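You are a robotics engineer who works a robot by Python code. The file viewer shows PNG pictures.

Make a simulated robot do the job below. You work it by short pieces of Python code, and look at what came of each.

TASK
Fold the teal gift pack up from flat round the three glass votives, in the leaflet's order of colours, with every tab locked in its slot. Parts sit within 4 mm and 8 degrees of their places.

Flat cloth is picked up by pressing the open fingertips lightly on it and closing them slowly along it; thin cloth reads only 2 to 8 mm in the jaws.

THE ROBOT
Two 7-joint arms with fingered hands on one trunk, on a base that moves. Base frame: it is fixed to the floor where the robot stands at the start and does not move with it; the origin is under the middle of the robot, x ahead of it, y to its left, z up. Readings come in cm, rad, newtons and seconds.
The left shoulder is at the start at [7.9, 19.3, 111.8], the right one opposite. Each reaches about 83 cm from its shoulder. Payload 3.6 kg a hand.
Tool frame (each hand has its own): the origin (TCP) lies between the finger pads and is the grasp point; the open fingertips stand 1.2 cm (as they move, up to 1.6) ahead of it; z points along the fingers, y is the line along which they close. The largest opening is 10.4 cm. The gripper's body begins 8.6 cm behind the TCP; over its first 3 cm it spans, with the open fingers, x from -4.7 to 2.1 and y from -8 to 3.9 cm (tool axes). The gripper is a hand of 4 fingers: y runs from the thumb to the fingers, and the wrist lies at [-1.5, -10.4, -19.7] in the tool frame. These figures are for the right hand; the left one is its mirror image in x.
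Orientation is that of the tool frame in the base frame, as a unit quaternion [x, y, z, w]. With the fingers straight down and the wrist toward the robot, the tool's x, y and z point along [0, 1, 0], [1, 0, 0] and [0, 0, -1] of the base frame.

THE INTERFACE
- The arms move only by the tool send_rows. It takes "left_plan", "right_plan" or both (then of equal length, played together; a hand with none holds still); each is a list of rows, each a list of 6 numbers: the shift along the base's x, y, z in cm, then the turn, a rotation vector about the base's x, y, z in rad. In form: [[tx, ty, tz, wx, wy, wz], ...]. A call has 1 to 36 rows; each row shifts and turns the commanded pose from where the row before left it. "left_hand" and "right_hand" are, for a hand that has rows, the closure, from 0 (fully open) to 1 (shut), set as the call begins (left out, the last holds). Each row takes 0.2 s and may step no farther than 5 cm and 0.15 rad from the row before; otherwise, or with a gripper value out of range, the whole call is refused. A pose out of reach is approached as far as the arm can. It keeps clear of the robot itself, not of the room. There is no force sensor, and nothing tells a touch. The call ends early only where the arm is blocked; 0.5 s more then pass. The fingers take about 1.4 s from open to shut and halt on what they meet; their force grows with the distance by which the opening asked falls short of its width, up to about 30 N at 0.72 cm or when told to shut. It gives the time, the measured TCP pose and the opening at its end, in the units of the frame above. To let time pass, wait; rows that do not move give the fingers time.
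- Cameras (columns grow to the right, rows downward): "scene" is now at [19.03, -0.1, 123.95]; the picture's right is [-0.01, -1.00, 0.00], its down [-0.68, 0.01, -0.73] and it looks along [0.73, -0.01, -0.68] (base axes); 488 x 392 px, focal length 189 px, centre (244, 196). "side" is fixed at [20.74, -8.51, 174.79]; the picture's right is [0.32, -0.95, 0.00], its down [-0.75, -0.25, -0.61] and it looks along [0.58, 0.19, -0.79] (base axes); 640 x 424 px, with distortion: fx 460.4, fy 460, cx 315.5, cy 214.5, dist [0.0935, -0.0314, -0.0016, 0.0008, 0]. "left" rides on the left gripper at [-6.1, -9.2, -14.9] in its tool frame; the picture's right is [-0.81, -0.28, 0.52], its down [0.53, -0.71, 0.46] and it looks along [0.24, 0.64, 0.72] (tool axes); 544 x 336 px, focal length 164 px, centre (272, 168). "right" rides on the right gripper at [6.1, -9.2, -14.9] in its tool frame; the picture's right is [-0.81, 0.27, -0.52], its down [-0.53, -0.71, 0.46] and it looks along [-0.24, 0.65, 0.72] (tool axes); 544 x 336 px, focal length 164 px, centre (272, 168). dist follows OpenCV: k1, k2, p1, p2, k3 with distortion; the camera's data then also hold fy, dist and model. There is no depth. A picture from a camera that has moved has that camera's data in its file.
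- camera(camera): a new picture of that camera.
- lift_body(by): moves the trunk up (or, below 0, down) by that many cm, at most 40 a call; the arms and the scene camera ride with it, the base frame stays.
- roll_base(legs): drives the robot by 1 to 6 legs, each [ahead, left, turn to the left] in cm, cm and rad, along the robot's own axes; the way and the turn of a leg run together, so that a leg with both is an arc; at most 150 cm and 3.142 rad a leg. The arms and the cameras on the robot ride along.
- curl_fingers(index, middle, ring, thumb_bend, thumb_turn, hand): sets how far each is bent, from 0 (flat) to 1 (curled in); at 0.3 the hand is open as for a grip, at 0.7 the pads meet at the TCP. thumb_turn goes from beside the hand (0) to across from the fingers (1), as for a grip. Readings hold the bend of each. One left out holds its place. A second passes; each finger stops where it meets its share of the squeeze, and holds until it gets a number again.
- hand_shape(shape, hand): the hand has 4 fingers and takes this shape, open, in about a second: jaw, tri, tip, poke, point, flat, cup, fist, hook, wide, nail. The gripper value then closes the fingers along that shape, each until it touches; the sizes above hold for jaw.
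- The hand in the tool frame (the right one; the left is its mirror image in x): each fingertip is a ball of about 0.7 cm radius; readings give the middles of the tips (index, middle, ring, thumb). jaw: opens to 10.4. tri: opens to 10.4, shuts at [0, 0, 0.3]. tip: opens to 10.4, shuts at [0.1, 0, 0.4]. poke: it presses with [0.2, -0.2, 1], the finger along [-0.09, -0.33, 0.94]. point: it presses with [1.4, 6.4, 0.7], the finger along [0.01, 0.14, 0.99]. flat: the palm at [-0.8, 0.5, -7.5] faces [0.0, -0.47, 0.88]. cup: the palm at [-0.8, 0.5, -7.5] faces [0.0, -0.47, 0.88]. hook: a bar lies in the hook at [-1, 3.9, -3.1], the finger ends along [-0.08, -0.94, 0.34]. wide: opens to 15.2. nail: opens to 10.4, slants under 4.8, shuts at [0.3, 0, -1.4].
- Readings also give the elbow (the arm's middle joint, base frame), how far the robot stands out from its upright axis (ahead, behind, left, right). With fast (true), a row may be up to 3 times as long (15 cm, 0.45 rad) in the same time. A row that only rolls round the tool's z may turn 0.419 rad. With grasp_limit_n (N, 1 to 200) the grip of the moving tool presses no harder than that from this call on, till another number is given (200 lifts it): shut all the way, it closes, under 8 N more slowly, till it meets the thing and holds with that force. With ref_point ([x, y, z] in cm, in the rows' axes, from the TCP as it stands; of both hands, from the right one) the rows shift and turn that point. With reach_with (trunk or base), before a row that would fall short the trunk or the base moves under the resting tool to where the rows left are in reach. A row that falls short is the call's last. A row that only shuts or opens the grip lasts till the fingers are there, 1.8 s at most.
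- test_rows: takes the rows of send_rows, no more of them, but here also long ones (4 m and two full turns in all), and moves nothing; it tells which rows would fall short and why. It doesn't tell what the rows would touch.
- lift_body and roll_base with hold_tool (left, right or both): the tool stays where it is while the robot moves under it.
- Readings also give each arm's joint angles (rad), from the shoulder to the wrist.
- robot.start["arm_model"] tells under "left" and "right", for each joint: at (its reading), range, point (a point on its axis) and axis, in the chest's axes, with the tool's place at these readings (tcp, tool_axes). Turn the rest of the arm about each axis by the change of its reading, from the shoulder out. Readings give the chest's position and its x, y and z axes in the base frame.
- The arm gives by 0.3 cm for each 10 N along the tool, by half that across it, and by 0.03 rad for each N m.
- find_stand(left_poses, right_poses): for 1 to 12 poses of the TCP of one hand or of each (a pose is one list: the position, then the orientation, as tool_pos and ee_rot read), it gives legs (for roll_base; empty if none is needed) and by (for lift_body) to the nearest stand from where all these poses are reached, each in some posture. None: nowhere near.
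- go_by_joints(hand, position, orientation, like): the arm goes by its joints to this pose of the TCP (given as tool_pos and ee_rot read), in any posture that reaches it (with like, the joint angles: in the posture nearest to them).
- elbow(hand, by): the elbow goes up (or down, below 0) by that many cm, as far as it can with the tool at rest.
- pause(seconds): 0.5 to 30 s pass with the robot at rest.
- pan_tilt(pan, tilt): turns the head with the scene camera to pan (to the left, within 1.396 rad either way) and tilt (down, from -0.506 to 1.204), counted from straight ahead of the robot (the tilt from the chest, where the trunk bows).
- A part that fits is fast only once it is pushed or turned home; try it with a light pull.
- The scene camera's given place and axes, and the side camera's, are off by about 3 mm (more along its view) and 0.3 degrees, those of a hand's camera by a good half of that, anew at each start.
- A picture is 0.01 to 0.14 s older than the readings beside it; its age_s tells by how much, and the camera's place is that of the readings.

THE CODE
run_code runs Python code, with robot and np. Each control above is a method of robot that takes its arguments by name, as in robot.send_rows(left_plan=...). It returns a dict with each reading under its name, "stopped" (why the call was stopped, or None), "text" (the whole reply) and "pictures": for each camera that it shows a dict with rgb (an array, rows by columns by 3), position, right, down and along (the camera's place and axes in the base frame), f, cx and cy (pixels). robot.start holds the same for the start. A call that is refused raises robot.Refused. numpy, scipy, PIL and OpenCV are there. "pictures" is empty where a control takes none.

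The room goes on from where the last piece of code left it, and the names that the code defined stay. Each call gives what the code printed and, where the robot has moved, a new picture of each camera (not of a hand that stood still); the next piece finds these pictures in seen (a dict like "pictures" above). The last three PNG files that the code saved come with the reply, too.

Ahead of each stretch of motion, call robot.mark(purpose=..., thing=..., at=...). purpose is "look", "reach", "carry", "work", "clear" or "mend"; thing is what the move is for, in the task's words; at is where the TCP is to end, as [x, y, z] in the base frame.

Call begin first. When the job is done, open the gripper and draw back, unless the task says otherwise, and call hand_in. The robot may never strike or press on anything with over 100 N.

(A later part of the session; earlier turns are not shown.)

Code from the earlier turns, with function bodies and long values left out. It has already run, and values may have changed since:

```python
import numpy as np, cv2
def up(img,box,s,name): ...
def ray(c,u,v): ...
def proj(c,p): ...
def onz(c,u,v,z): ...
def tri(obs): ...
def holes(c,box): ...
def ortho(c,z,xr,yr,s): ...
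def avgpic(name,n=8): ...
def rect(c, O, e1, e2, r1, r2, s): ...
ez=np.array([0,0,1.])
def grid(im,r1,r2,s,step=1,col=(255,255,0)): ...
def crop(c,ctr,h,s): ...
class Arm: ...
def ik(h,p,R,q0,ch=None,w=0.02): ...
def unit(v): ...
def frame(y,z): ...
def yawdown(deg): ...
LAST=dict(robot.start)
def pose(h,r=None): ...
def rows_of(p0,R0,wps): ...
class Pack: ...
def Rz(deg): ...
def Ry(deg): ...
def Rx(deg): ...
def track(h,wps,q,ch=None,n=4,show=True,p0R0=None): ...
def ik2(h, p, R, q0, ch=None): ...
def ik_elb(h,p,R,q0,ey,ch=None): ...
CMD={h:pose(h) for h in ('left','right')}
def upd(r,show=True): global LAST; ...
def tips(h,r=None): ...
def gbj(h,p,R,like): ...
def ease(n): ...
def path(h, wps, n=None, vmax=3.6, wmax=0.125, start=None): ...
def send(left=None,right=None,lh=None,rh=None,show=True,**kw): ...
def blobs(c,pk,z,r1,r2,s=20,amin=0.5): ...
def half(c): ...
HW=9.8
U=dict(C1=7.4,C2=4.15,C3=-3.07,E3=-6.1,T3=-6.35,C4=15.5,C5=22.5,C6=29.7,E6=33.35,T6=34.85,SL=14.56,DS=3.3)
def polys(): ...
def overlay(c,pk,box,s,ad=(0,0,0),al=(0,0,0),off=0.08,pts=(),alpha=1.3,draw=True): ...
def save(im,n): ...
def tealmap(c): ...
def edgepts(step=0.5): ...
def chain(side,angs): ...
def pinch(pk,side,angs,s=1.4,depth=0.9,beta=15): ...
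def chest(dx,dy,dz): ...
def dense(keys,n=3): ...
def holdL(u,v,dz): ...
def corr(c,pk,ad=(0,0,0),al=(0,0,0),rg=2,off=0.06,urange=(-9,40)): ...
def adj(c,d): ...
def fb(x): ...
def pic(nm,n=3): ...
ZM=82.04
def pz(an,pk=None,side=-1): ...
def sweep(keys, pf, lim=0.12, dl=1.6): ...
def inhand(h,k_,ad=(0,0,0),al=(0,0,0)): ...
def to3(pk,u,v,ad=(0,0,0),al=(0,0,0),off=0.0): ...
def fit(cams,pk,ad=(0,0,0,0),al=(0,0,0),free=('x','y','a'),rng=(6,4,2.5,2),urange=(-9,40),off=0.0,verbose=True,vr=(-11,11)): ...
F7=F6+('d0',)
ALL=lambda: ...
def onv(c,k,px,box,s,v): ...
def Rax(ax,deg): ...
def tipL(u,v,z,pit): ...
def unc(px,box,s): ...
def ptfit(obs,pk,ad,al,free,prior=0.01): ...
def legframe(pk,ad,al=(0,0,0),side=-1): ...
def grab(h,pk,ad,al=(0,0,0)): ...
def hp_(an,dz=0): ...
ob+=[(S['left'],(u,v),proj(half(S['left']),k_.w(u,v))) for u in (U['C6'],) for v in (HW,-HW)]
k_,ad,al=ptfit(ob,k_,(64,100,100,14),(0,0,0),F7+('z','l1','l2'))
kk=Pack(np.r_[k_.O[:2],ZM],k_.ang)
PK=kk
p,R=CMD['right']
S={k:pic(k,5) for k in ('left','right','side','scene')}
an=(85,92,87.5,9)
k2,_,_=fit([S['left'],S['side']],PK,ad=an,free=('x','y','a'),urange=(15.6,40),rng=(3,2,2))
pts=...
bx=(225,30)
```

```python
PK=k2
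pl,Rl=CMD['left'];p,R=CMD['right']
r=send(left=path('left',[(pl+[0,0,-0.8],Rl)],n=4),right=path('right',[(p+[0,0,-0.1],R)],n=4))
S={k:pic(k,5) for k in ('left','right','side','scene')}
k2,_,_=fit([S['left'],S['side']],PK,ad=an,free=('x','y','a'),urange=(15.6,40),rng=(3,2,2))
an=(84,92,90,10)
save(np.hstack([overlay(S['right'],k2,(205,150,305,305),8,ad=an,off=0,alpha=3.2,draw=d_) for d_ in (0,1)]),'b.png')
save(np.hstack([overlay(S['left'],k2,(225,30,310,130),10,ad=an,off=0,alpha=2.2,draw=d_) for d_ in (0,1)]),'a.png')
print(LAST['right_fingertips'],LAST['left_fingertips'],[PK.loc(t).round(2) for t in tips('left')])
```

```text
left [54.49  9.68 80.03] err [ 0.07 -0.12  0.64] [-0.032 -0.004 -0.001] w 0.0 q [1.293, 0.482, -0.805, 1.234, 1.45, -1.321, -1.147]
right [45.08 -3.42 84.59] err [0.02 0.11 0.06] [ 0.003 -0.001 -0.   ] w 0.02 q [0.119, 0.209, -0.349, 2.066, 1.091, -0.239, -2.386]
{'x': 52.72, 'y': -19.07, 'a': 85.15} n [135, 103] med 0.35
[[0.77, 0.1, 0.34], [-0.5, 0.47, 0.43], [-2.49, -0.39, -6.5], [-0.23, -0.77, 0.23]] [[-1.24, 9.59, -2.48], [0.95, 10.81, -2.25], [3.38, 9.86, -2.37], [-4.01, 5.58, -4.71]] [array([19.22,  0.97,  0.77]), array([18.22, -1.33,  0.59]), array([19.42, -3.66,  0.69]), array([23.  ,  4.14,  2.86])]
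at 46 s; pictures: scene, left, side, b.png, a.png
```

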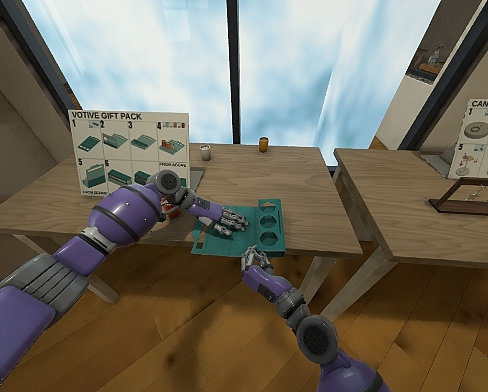

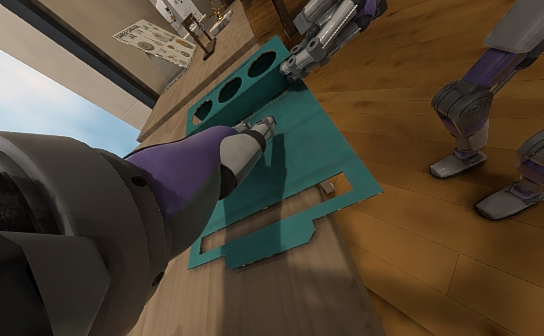

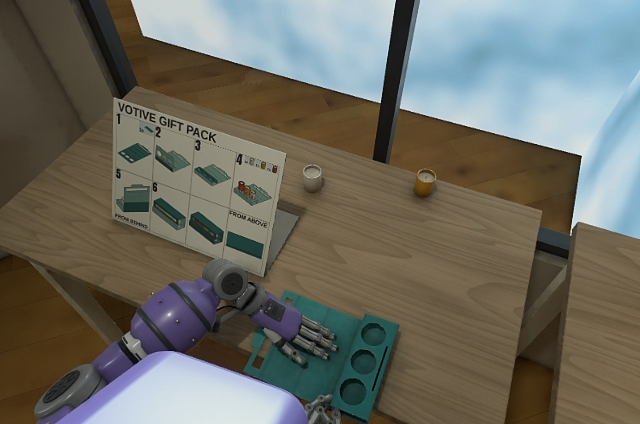

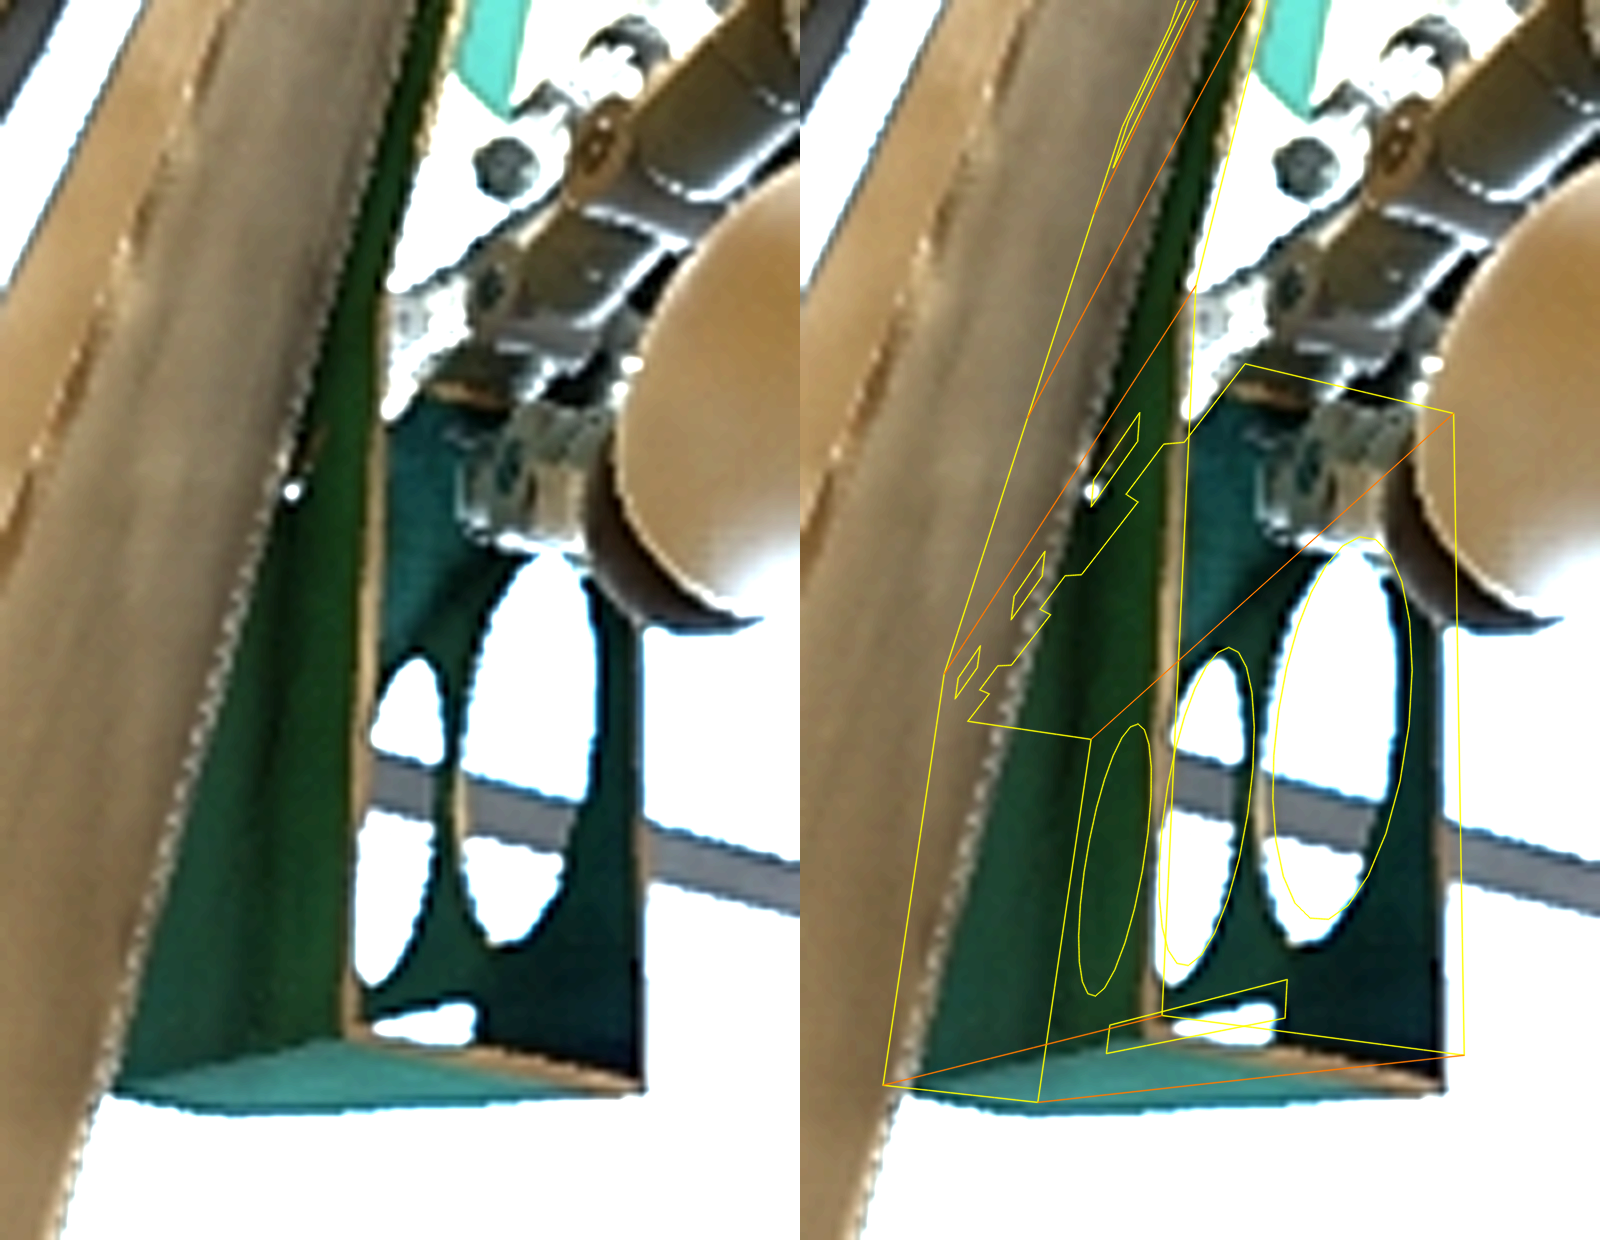

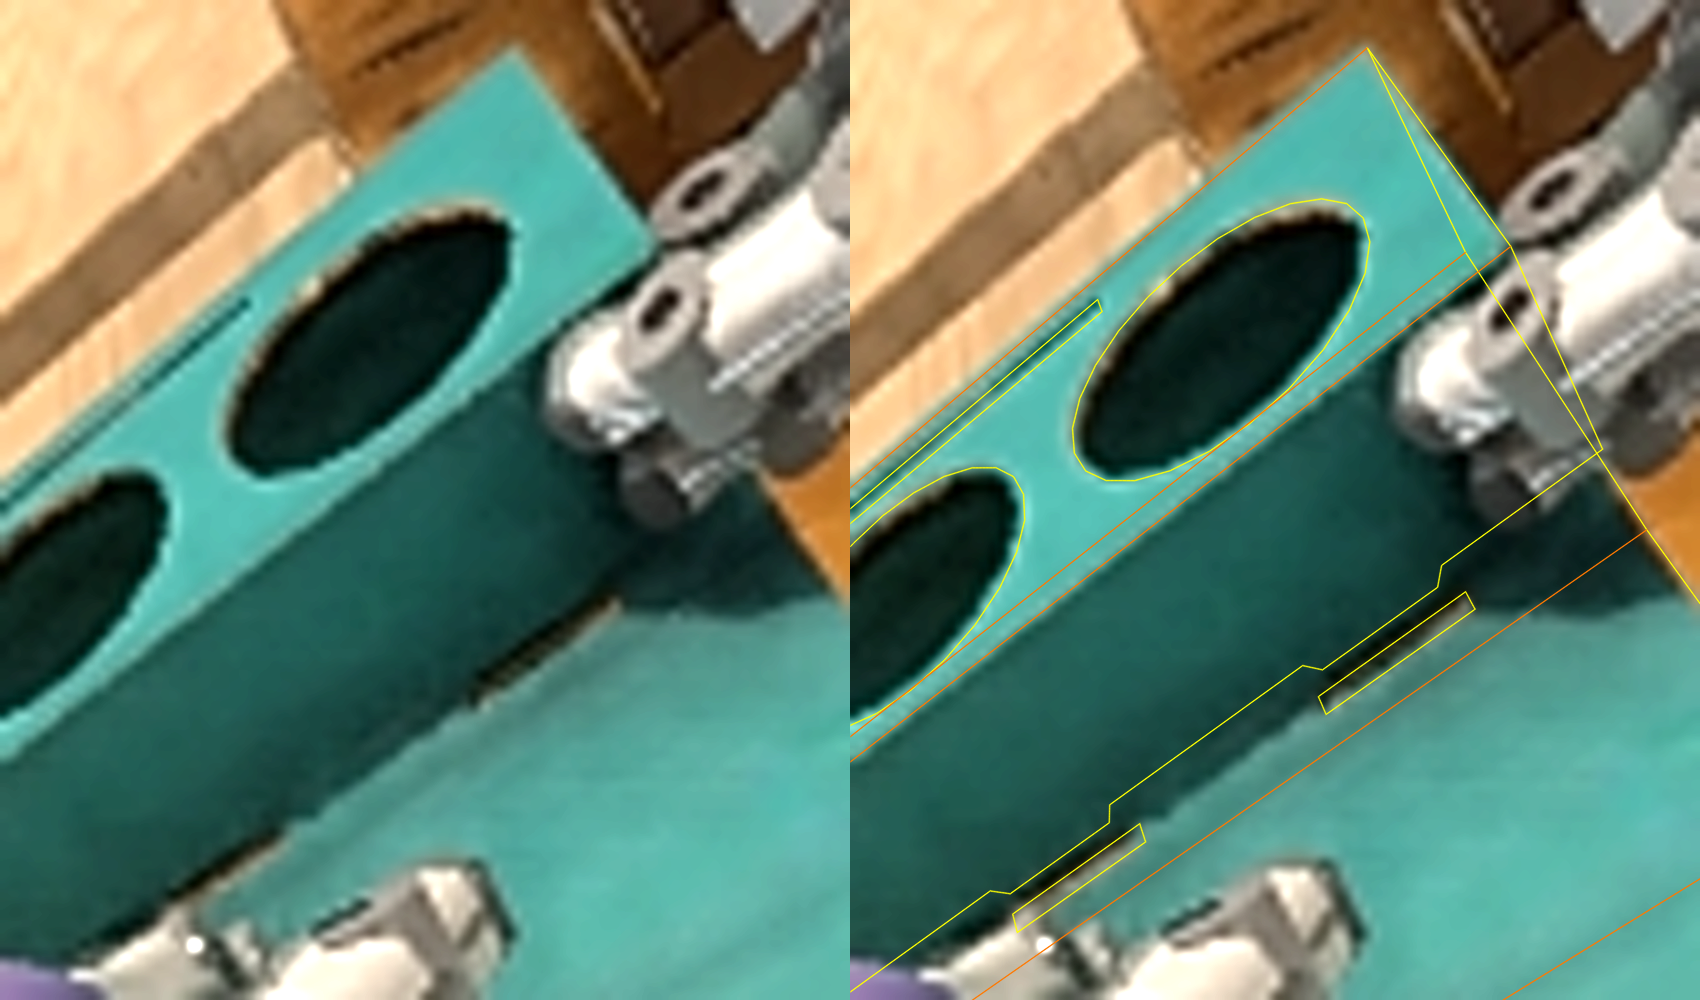

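```python
def prof(c,k,bx,s,C4,C1,C2,En):
    P4,P1,P2,PE=[onv(c,k,px,bx,s,HW) for px in (C4,C1,C2,En)]
    # C3 from the deck and leg lengths
    d=PE-P2;L=np.linalg.norm(d);a_=(7.22**2-3.03**2+L*L)/(2*L);h_=np.sqrt(7.22**2-a_*a_);e=d/L;P3=P2+a_*e+h_*np.array([-e[1],e[0]])
    an_=lambda v:np.degrees(np.arctan2(v[1],-v[0]))%360
    A0=np.degrees(np.arctan2(*(P1-P4)[::-1]*[1,-1]));A1,A2,A3=an_(P2-P1),an_(P3-P2),an_(PE-P3)
    t=unit(P4-P1);n_=np.array([-t[1],t[0]]);tip=PE+0.25*unit(PE-P3)
    print('pts',P4.round(2),P1.round(2),P2.round(2),P3.round(2),PE.round(2))
    print('alpha %.1f C1 %.1f C2 %.1f C3 %.1f'%(A0,A1-A0,A2-A1,A3-A2),'tip from C1: along %.2f (slot 7.16) from C4 %.2f (slot -0.94) up %.2f'%((tip-P1)@t,(tip-P4)@t,(tip-P1)@n_))
prof(S['right'],k2,(205,150),8,(381,287),(347,1030),(638,1089),(423,389))
```

```text
pts [15.4  -0.18] [7.38 1.29] [7.42 4.38] [14.6   3.67] [14.15  0.67]
alpha 10.4 C1 80.3 C2 95.0 C3 92.8 tip from C1: along 6.78 (slot 7.16) from C4 -1.37 (slot -0.94) up 0.36
at 46 s; pictures: none, as the robot has not moved
```

```python
PK=k2
p,R=CMD['right']
r=send(right=path('right',[(p+0.42*PK.u,R)],n=3))
def look():
    global S,k2
    S={k:pic(k,5) for k in ('left','right','side')}
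    k2,_,_=fit([S['left'],S['side']],PK,ad=an,free=('x','y','a'),urange=(15.6,40),rng=(3,2,2))
    save(overlay(S['right'],k2,(205,150,305,305),8,ad=an,off=0,alpha=3.2,draw=0),'b.png')
    save(overlay(S['left'],k2,(175,30,310,150),8,ad=an,off=0,alpha=2.2,draw=0),'a.png')
    print(LAST['right_fingertips'])
look()
```

```text
left [54.43  9.54 80.08] err [ 0.01 -0.26  0.69] [-0.038 -0.006 -0.001] w 9.6 q [1.293, 0.482, -0.803, 1.234, 1.456, -1.319, -1.15]
right [45.05 -3.12 84.47] err [-0.04 -0.01 -0.06] [ 0.003 -0.001 -0.   ] w 0.02 q [0.122, 0.195, -0.354, 2.061, 1.079, -0.243, -2.386]
{'x': 52.68, 'y': -19.05, 'a': 85.2} n [134, 98] med 0.42
[[0.77, 0.1, 0.34], [-0.75, 0.42, 0.38], [-2.49, -0.39, -6.5], [-0.23, -0.77, 0.23]]
at 47 s; pictures: scene, right, left, side, b.png, a.png
```

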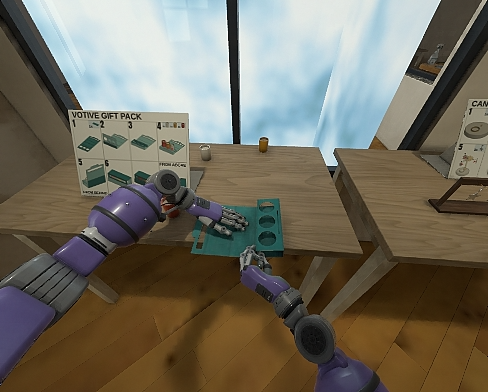

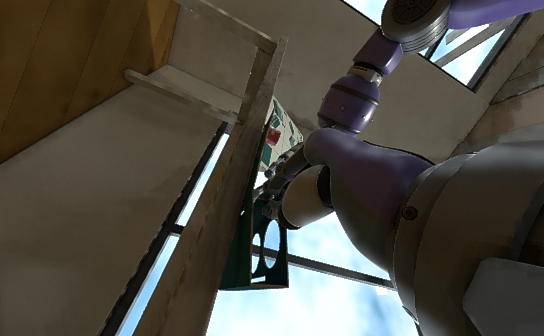

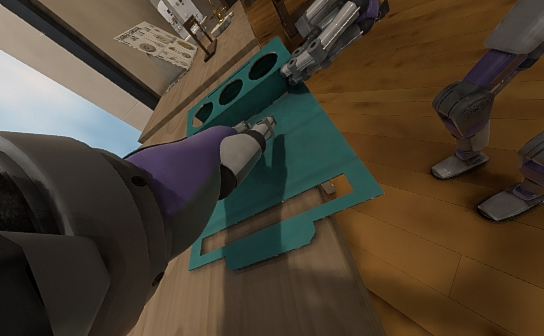

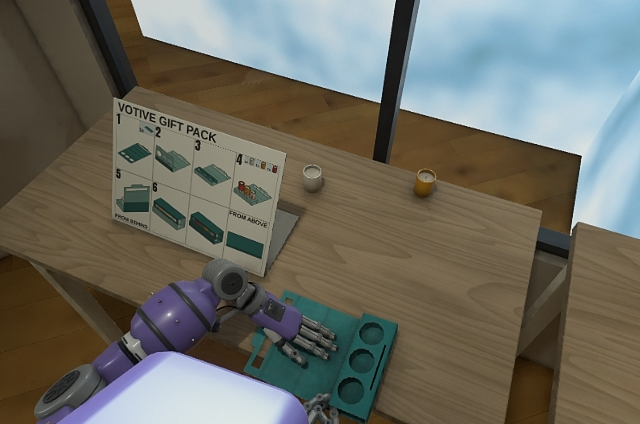

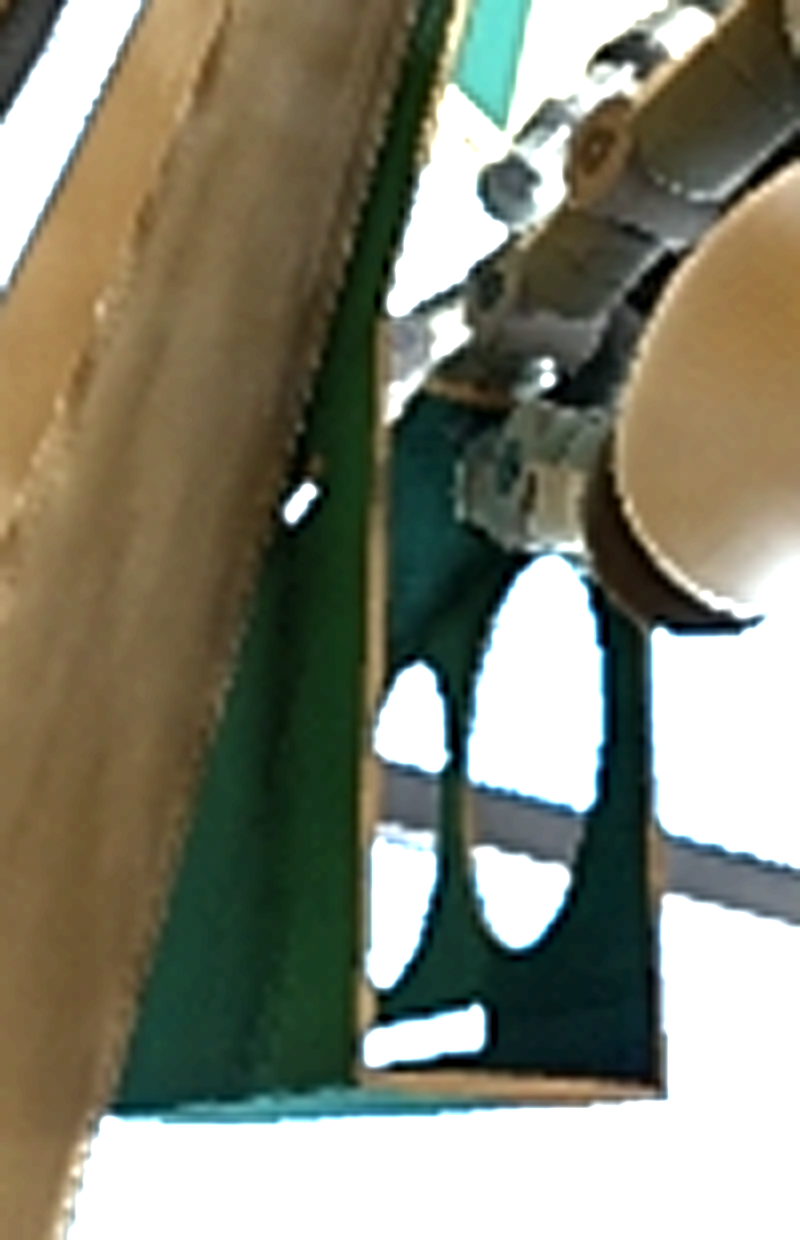

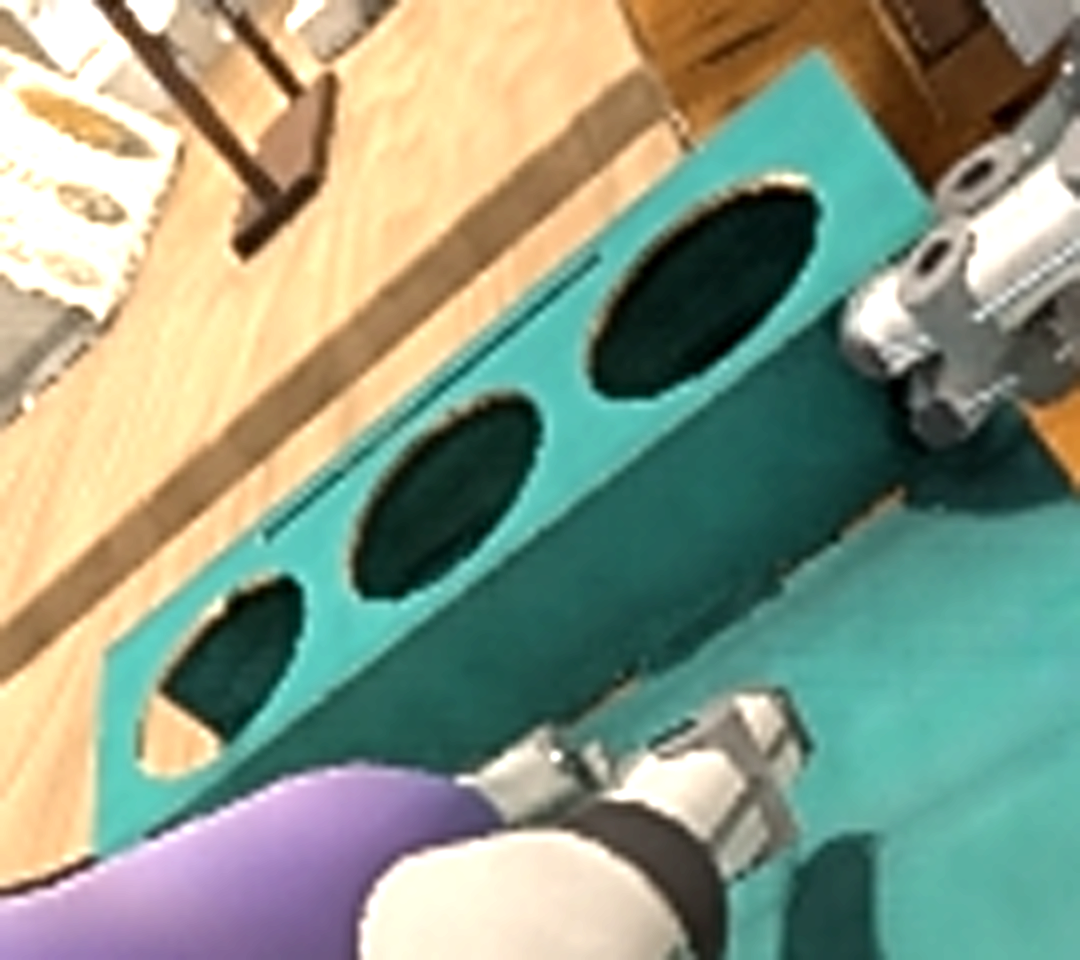

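```python
prof(S['right'],k2,(205,150),8,(380,320),(361,1076),(659,1089),(423,385))
for n,px,v in (('slot',(308,490),6.5),): print(n,onv(S['right'],k2,px,(205,150),8,v).round(2))
```

```text
pts [15.36 -0.21] [7.51 1.37] [7.9  4.47] [15.06  3.54] [14.65  0.53]
alpha 11.4 C1 85.9 C2 90.1 C3 90.4 tip from C1: along 7.18 (slot 7.16) from C4 -0.82 (slot -0.94) up 0.34
slot [14.34 -0.02]
at 47 s; pictures: none, as the robot has not moved
```

```python
p,R=CMD['right']
robot.mark(purpose='work',thing='three deck tabs into their slots',at=(p+[0,0,-0.65]).tolist())
r=send(right=path('right',[(p-0.05*PK.u+[0,0,-0.65],R)],n=4))
look()
```

```text
left [54.51  9.58 80.2 ] err [ 0.09 -0.22  0.81] [-0.04  -0.006 -0.003] w 9.6 q [1.293, 0.482, -0.803, 1.234, 1.456, -1.319, -1.15]
right [45.05 -3.13 84.22] err [-0.04  0.03  0.34] [ 0.001 -0.004 -0.002] w 0.02 q [0.131, 0.223, -0.375, 2.046, 1.105, -0.204, -2.396]
{'x': 52.69, 'y': -19.06, 'a': 85.23} n [134, 99] med 0.43
[[0.77, 0.1, 0.34], [-0.71, 0.36, 0.4], [-2.49, -0.39, -6.5], [-0.17, -0.78, 0.19]]
at 48 s; pictures: scene, right, side, b.png, a.png
```

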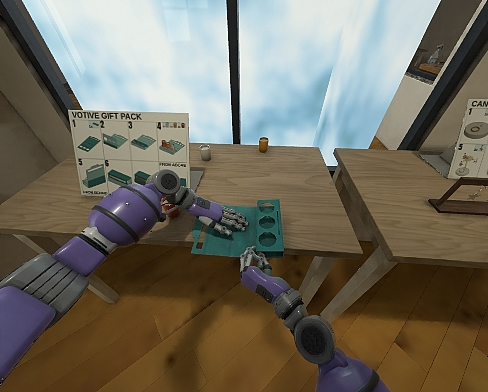

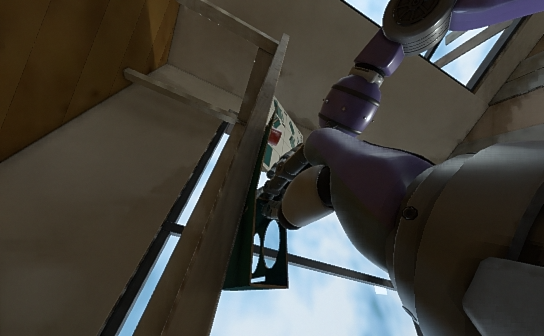

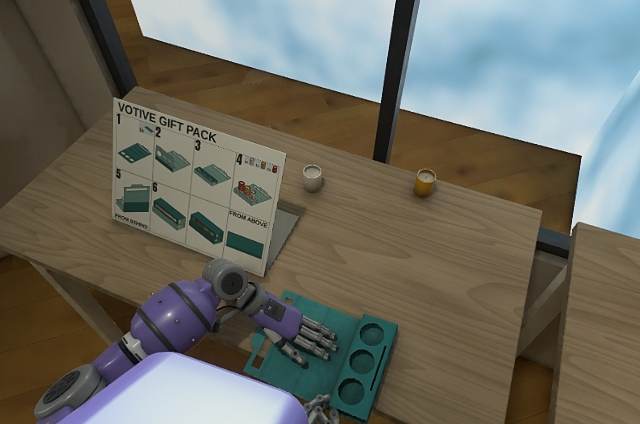

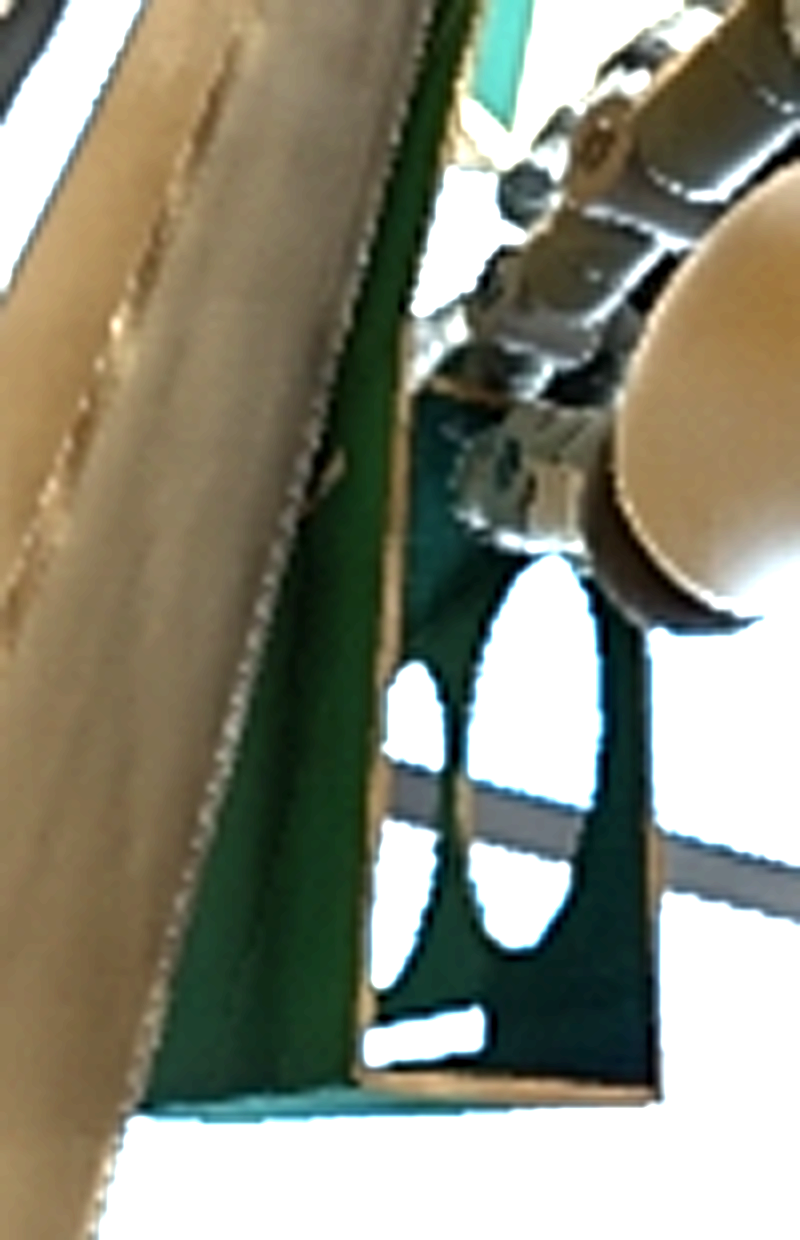

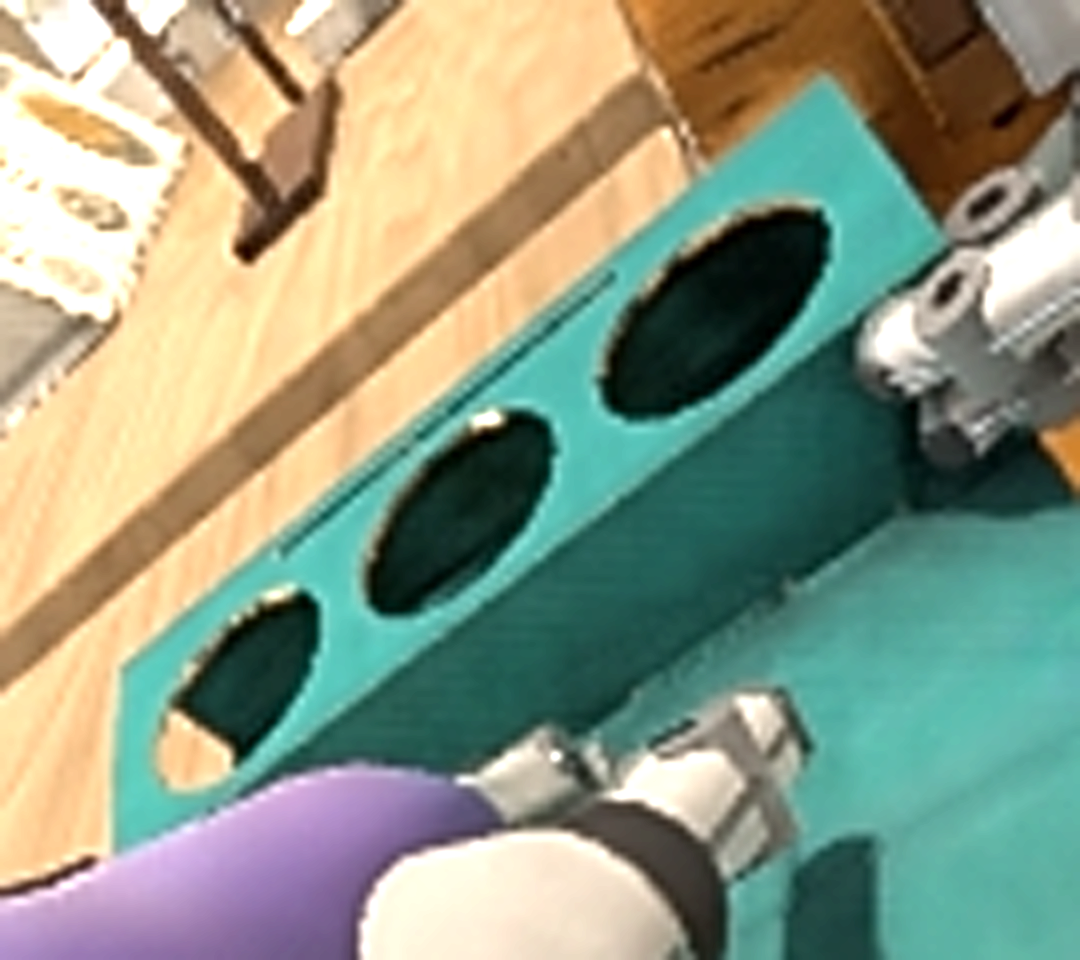

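```python
prof(S['right'],k2,(205,150),8,(405,320),(361,1078),(655,1092),(425,383))
p,R=CMD['right']
robot.mark(purpose='work',thing='light pull on the deck tabs',at=(p+[0,0,0.75]).tolist())
r=send(right=path('right',[(p+0.05*PK.u+[0,0,0.75],R)],n=3))
look()
```

```text
pts [15.39 -0.19] [7.41 1.09] [7.79 4.15] [14.95  3.27] [14.6   0.26]
alpha 9.1 C1 88.0 C2 90.0 C3 89.6 tip from C1: along 7.25 (slot 7.16) from C4 -0.84 (slot -0.94) up 0.06
left [54.53  9.6  80.22] err [ 0.11 -0.2   0.83] [-0.042 -0.006 -0.003] w 9.6 q [1.293, 0.482, -0.801, 1.236, 1.457, -1.319, -1.152]
right [45.06 -3.14 84.67] err [-0.03 -0.03  0.04] [ 0.001  0.005 -0.001] w 0.02 q [0.12, 0.192, -0.351, 2.065, 1.066, -0.248, -2.374]
{'x': 52.84, 'y': -18.99, 'a': 85.21} n [128, 99] med 0.25
[[0.77, 0.1, 0.34], [-1.04, 0.43, 0.39], [-2.49, -0.39, -6.5], [-0.17, -0.78, 0.19]]
at 49 s; pictures: scene, right, side, b.png, a.png
```

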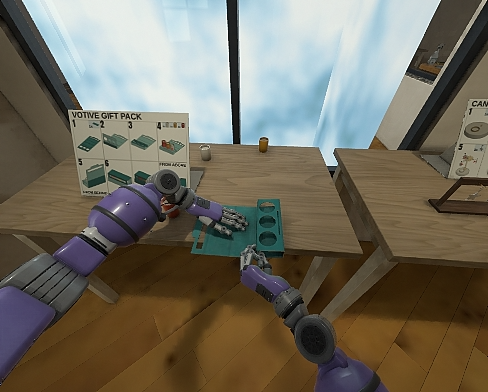

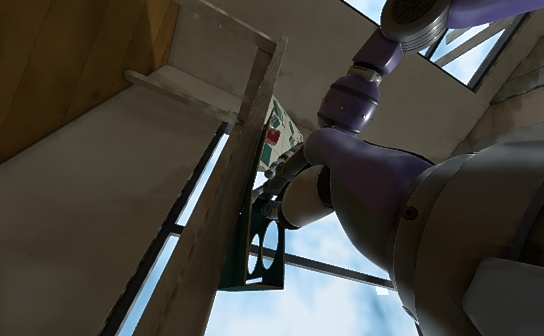

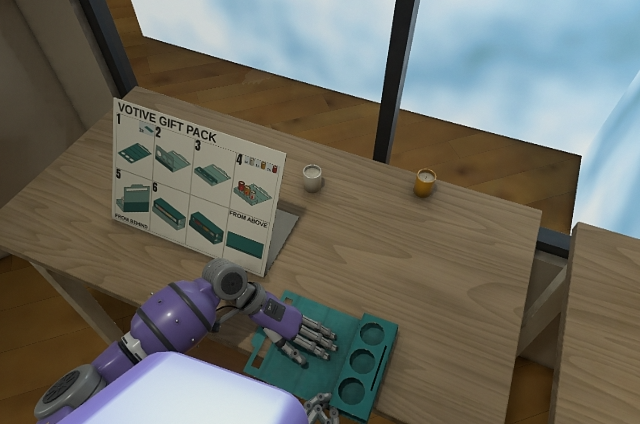

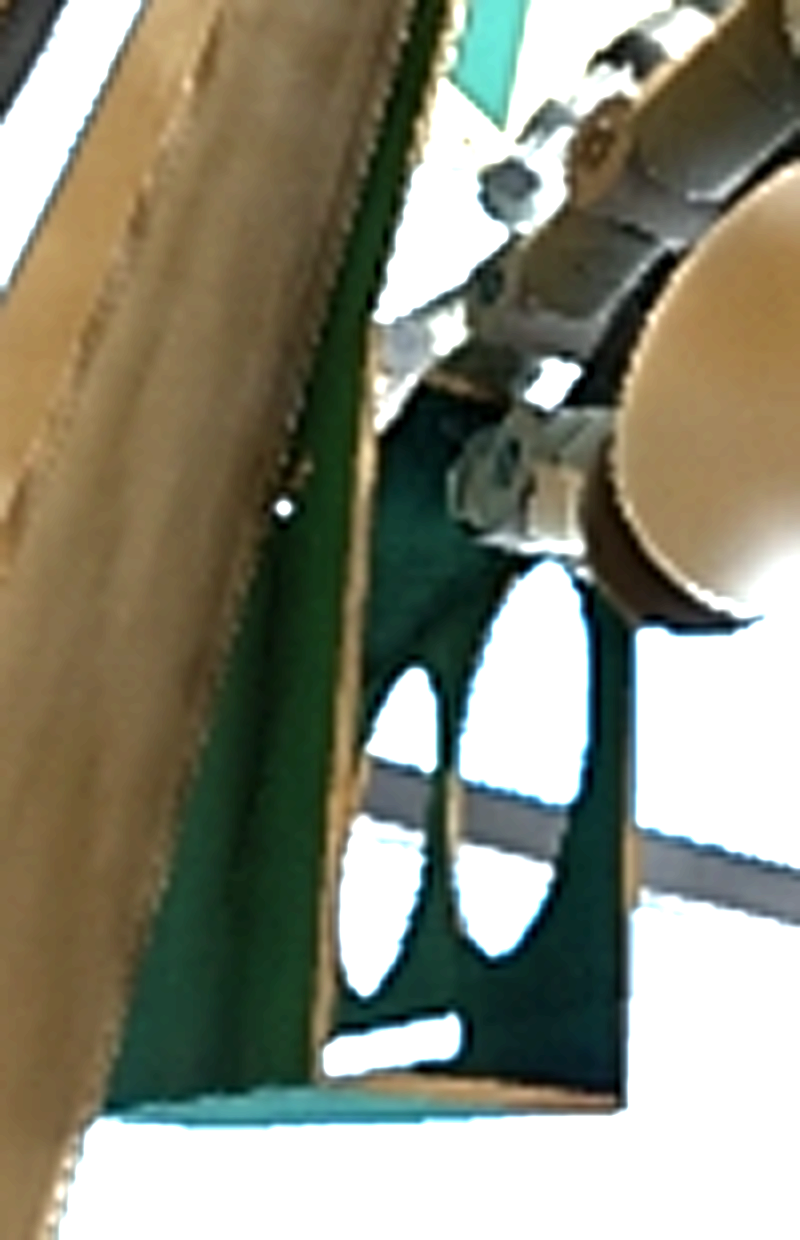

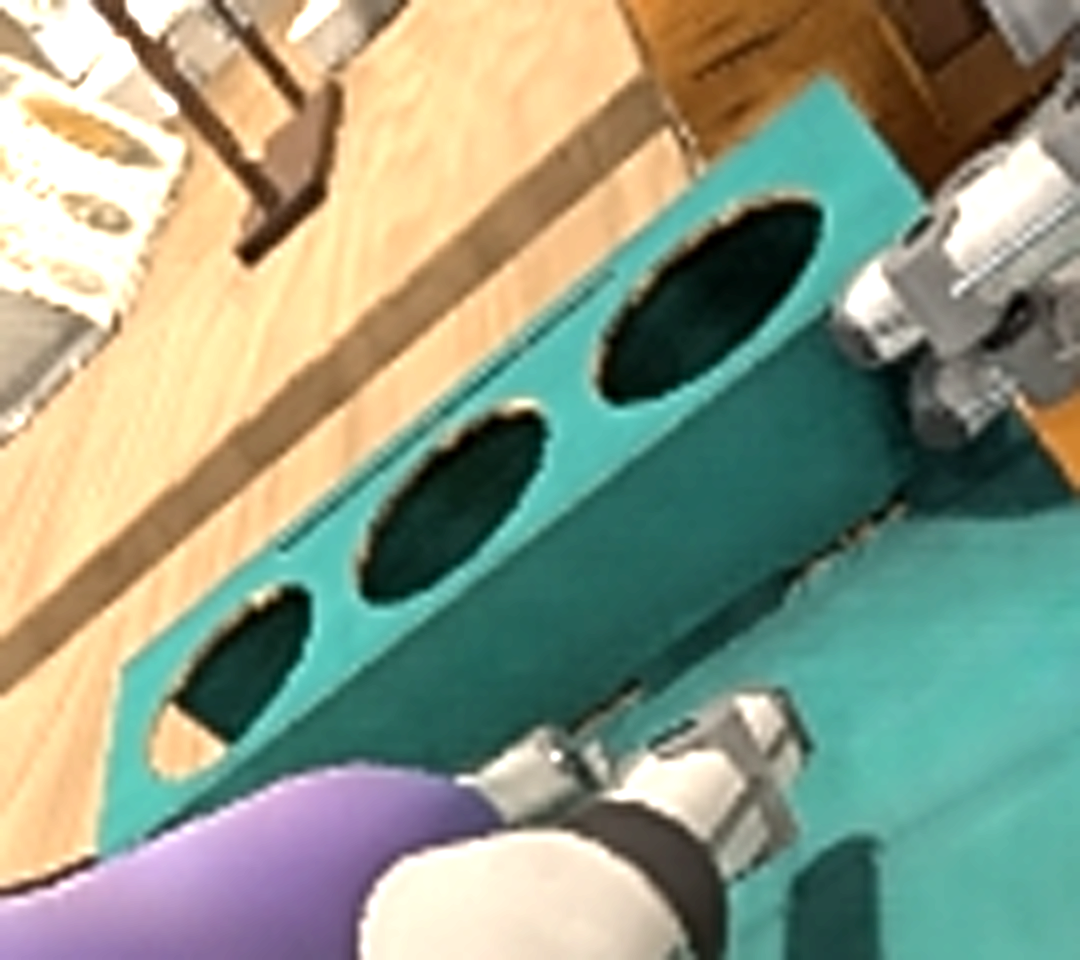

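```python
prof(S['right'],k2,(205,150),8,(372,320),(316,1080),(620,1103),(423,378))
S_pull=dict(S)
up(cv2.convertScaleAbs(S['left']['rgb'],alpha=2.5),(235,75,300,130),18,'c.png')
```

```text
pts [15.23 -0.17] [7.2  1.11] [7.51 4.26] [14.71  3.7 ] [14.65  0.67]
alpha 9.1 C1 86.6 C2 88.8 C3 86.6 tip from C1: along 7.46 (slot 7.16) from C4 -0.67 (slot -0.94) up 0.49
at 49 s; pictures: c.png
```

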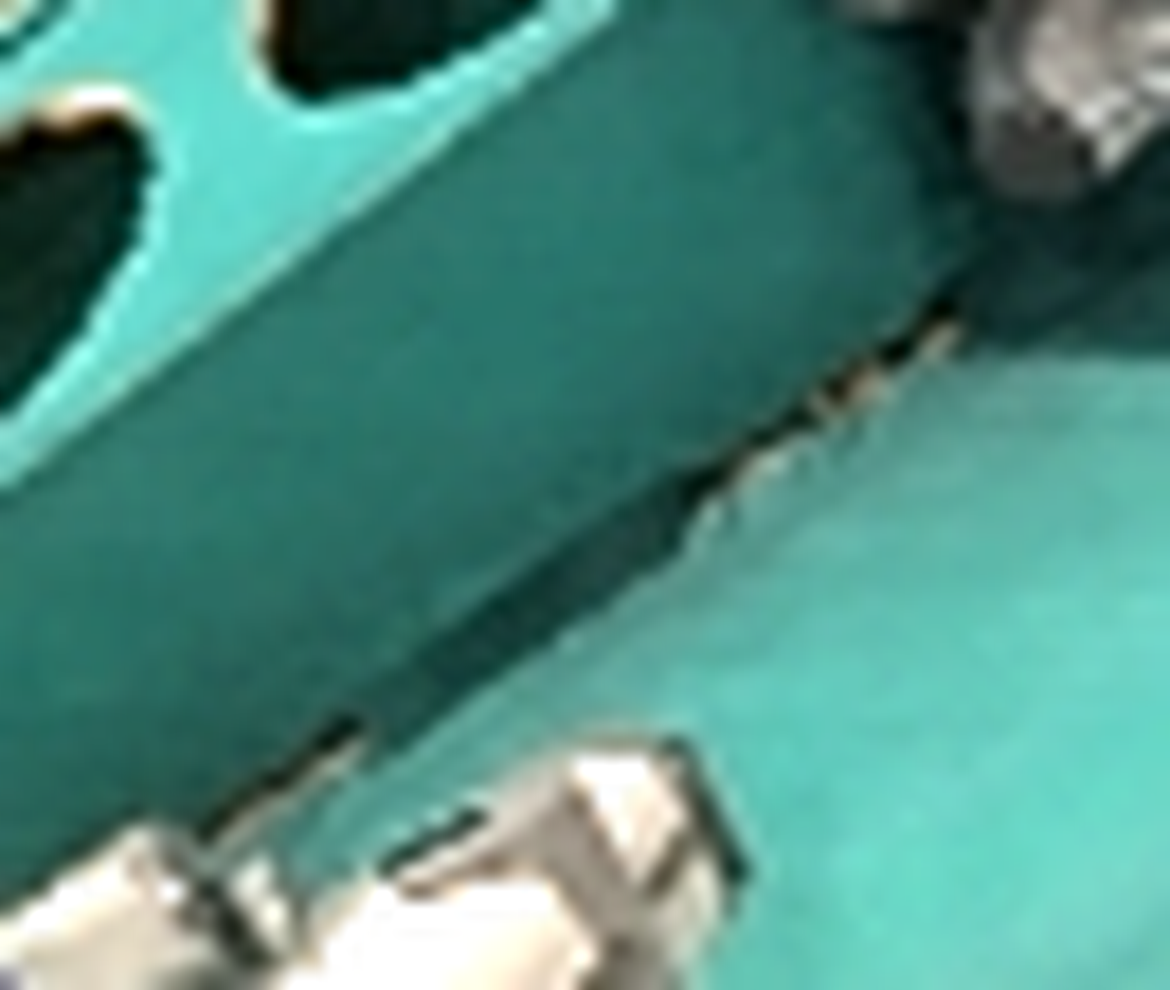

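```python
p,R=CMD['right']
robot.mark(purpose='mend',thing='three deck tabs into their slots',at=(p+[0,0,-0.75]).tolist())
r=send(right=path('right',[(p-0.2*PK.u+[0,0,-0.33],R)],n=3))
look()
up(cv2.convertScaleAbs(S['left']['rgb'],alpha=2.5),(235,75,300,130),18,'a.png')
```

```text
left [54.53  9.55 80.23] err [ 0.11 -0.25  0.84] [-0.042 -0.006 -0.003] w 9.6 q [1.293, 0.482, -0.801, 1.236, 1.457, -1.319, -1.15]
right [45.07 -3.3  84.36] err [-0.01  0.01  0.06] [ 0.     0.002 -0.   ] w 0.02 q [0.127, 0.213, -0.363, 2.054, 1.087, -0.227, -2.381]
{'x': 52.86, 'y': -19.0, 'a': 85.27} n [135, 100] med 0.26
[[0.77, 0.1, 0.34], [-1.04, 0.43, 0.39], [-2.49, -0.39, -6.5], [-0.17, -0.78, 0.19]]
at 50 s; pictures: scene, right, side, b.png, a.png
```

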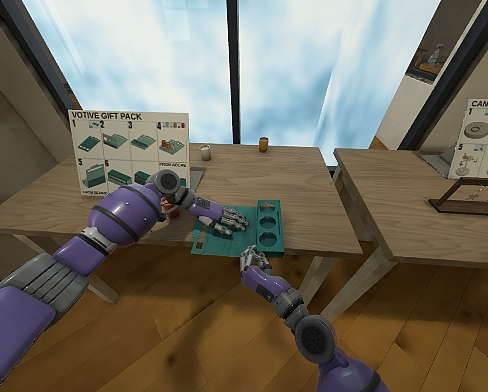

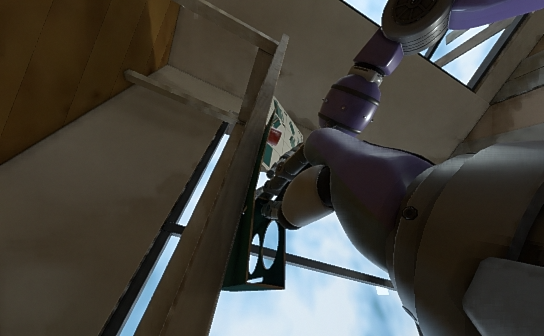

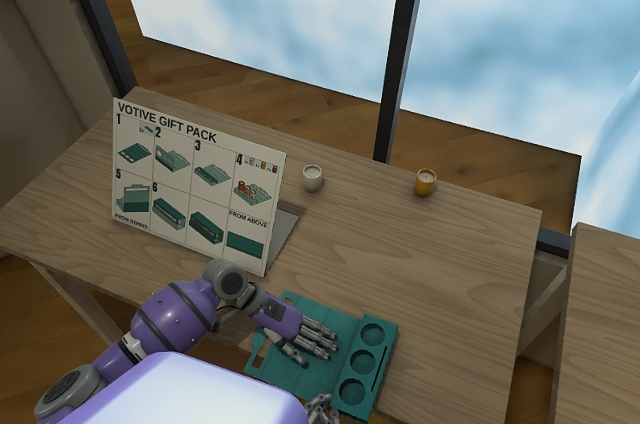

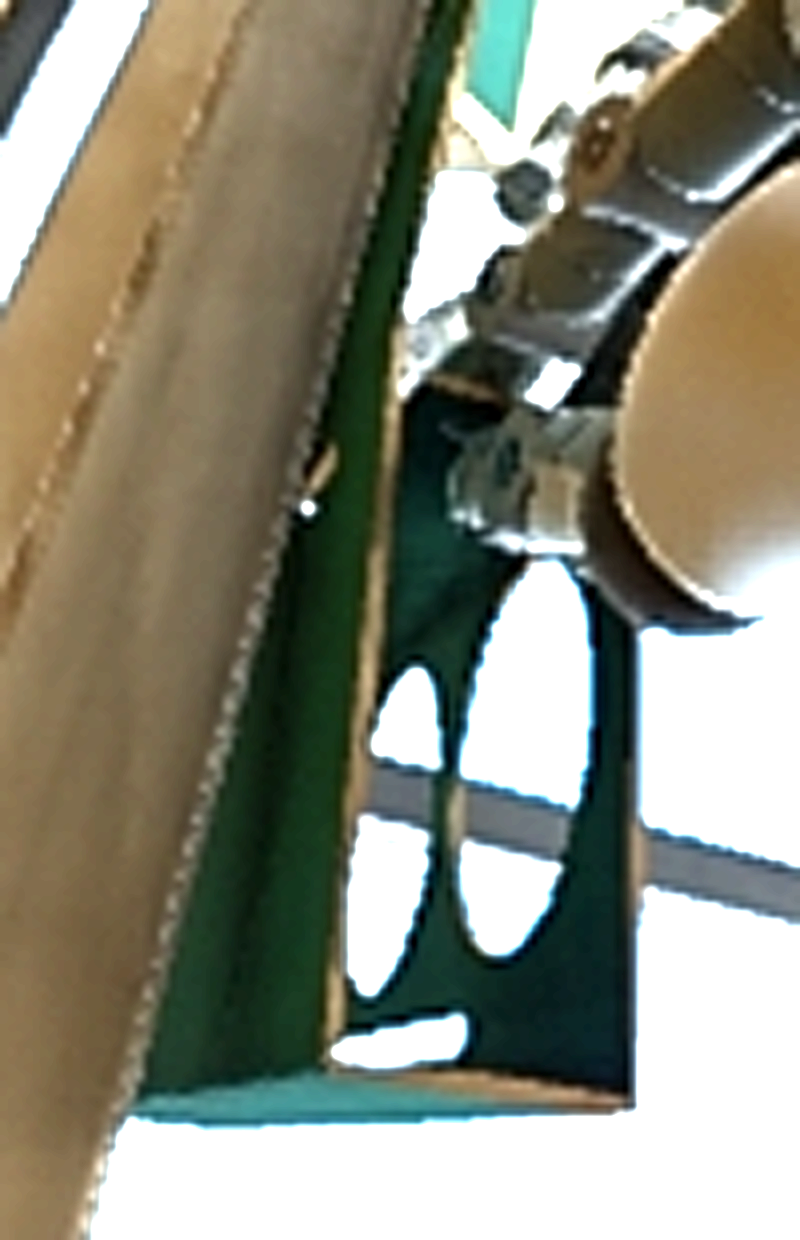

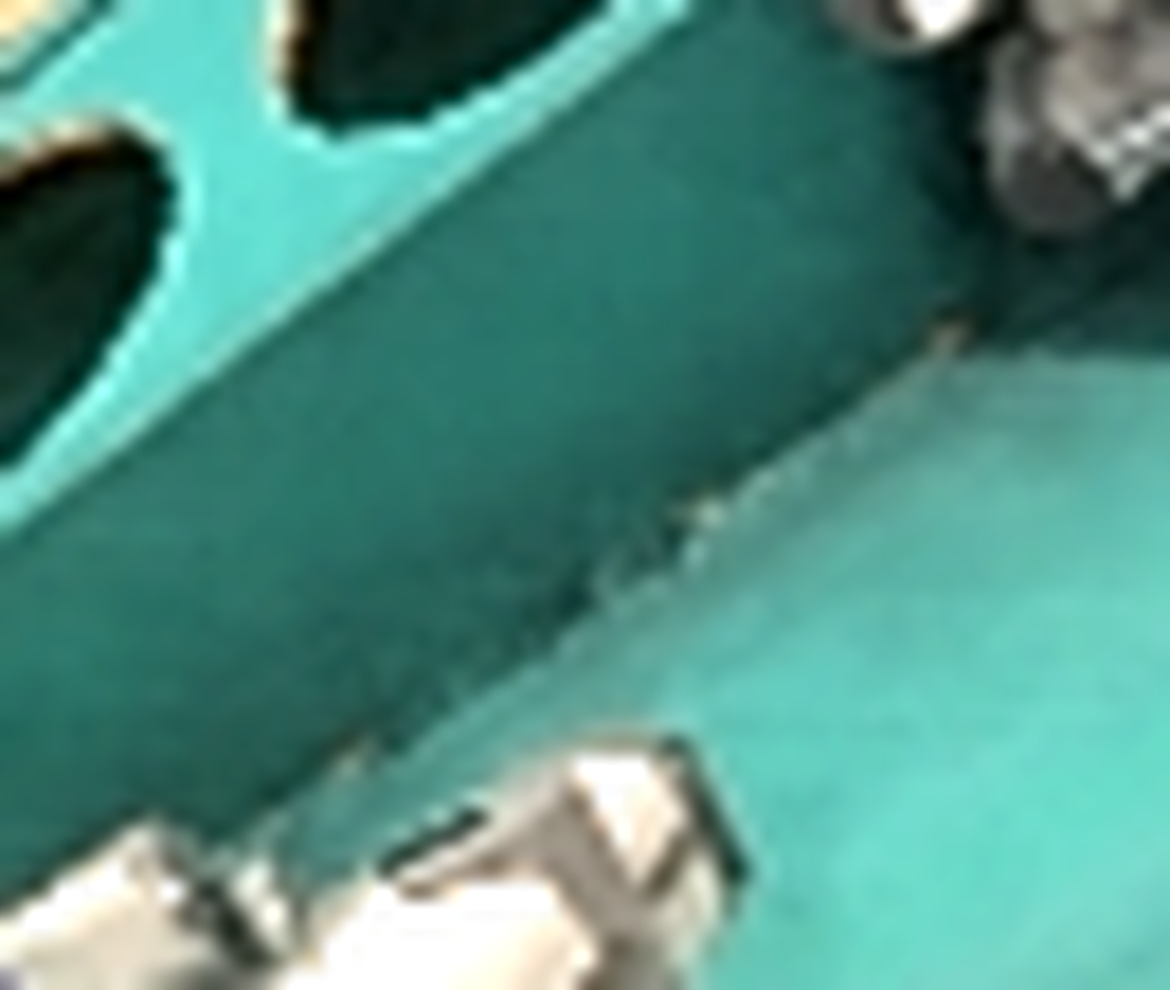

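```python
prof(S['right'],k2,(205,150),8,(398,325),(327,1070),(628,1103),(427,379))
S2={k:pic(k,12) for k in ('left','right')}
def gam(im,g=0.55,a=1.0): return np.clip(255*a*(im/255.)**g,0,255).astype(np.uint8)
# both views laid on the near-slot plane of the base
def planeview(c,k,al_,r1,r2,s,off):
    a_=np.radians(al_);O_=k.w(U['C4'],0,0);e1=np.cos(a_)*k.u-np.sin(a_)*ez;n_=np.sin(a_)*k.u+np.cos(a_)*ez
    return grid(gam(rect(half(c),O_+off*n_,e1,k.v,r1,r2,s),a=1.3),r1,r2,s)
ims=[planeview(c['left'],k2,9,(-3,1),(-3,10),80,0.08) for c in (S_pull,S2)]
save(np.vstack(ims),'a.png')
x0,y0,x1,y1=232,182,275,225
save(np.hstack([gam(cv2.resize(c['right']['rgb'][y0:y1,x0:x1],None,fx=18,fy=18,interpolation=cv2.INTER_CUBIC),a=1.5) for c in (S_pull,S2)]),'b.png')
```

```text
pts [15.21 -0.13] [7.25 0.89] [7.49 4.03] [14.68  3.44] [14.58  0.41]
alpha 7.3 C1 87.1 C2 90.3 C3 87.1 tip from C1: along 7.36 (slot 7.16) from C4 -0.67 (slot -0.94) up 0.21
at 50 s; pictures: a.png, b.png
```

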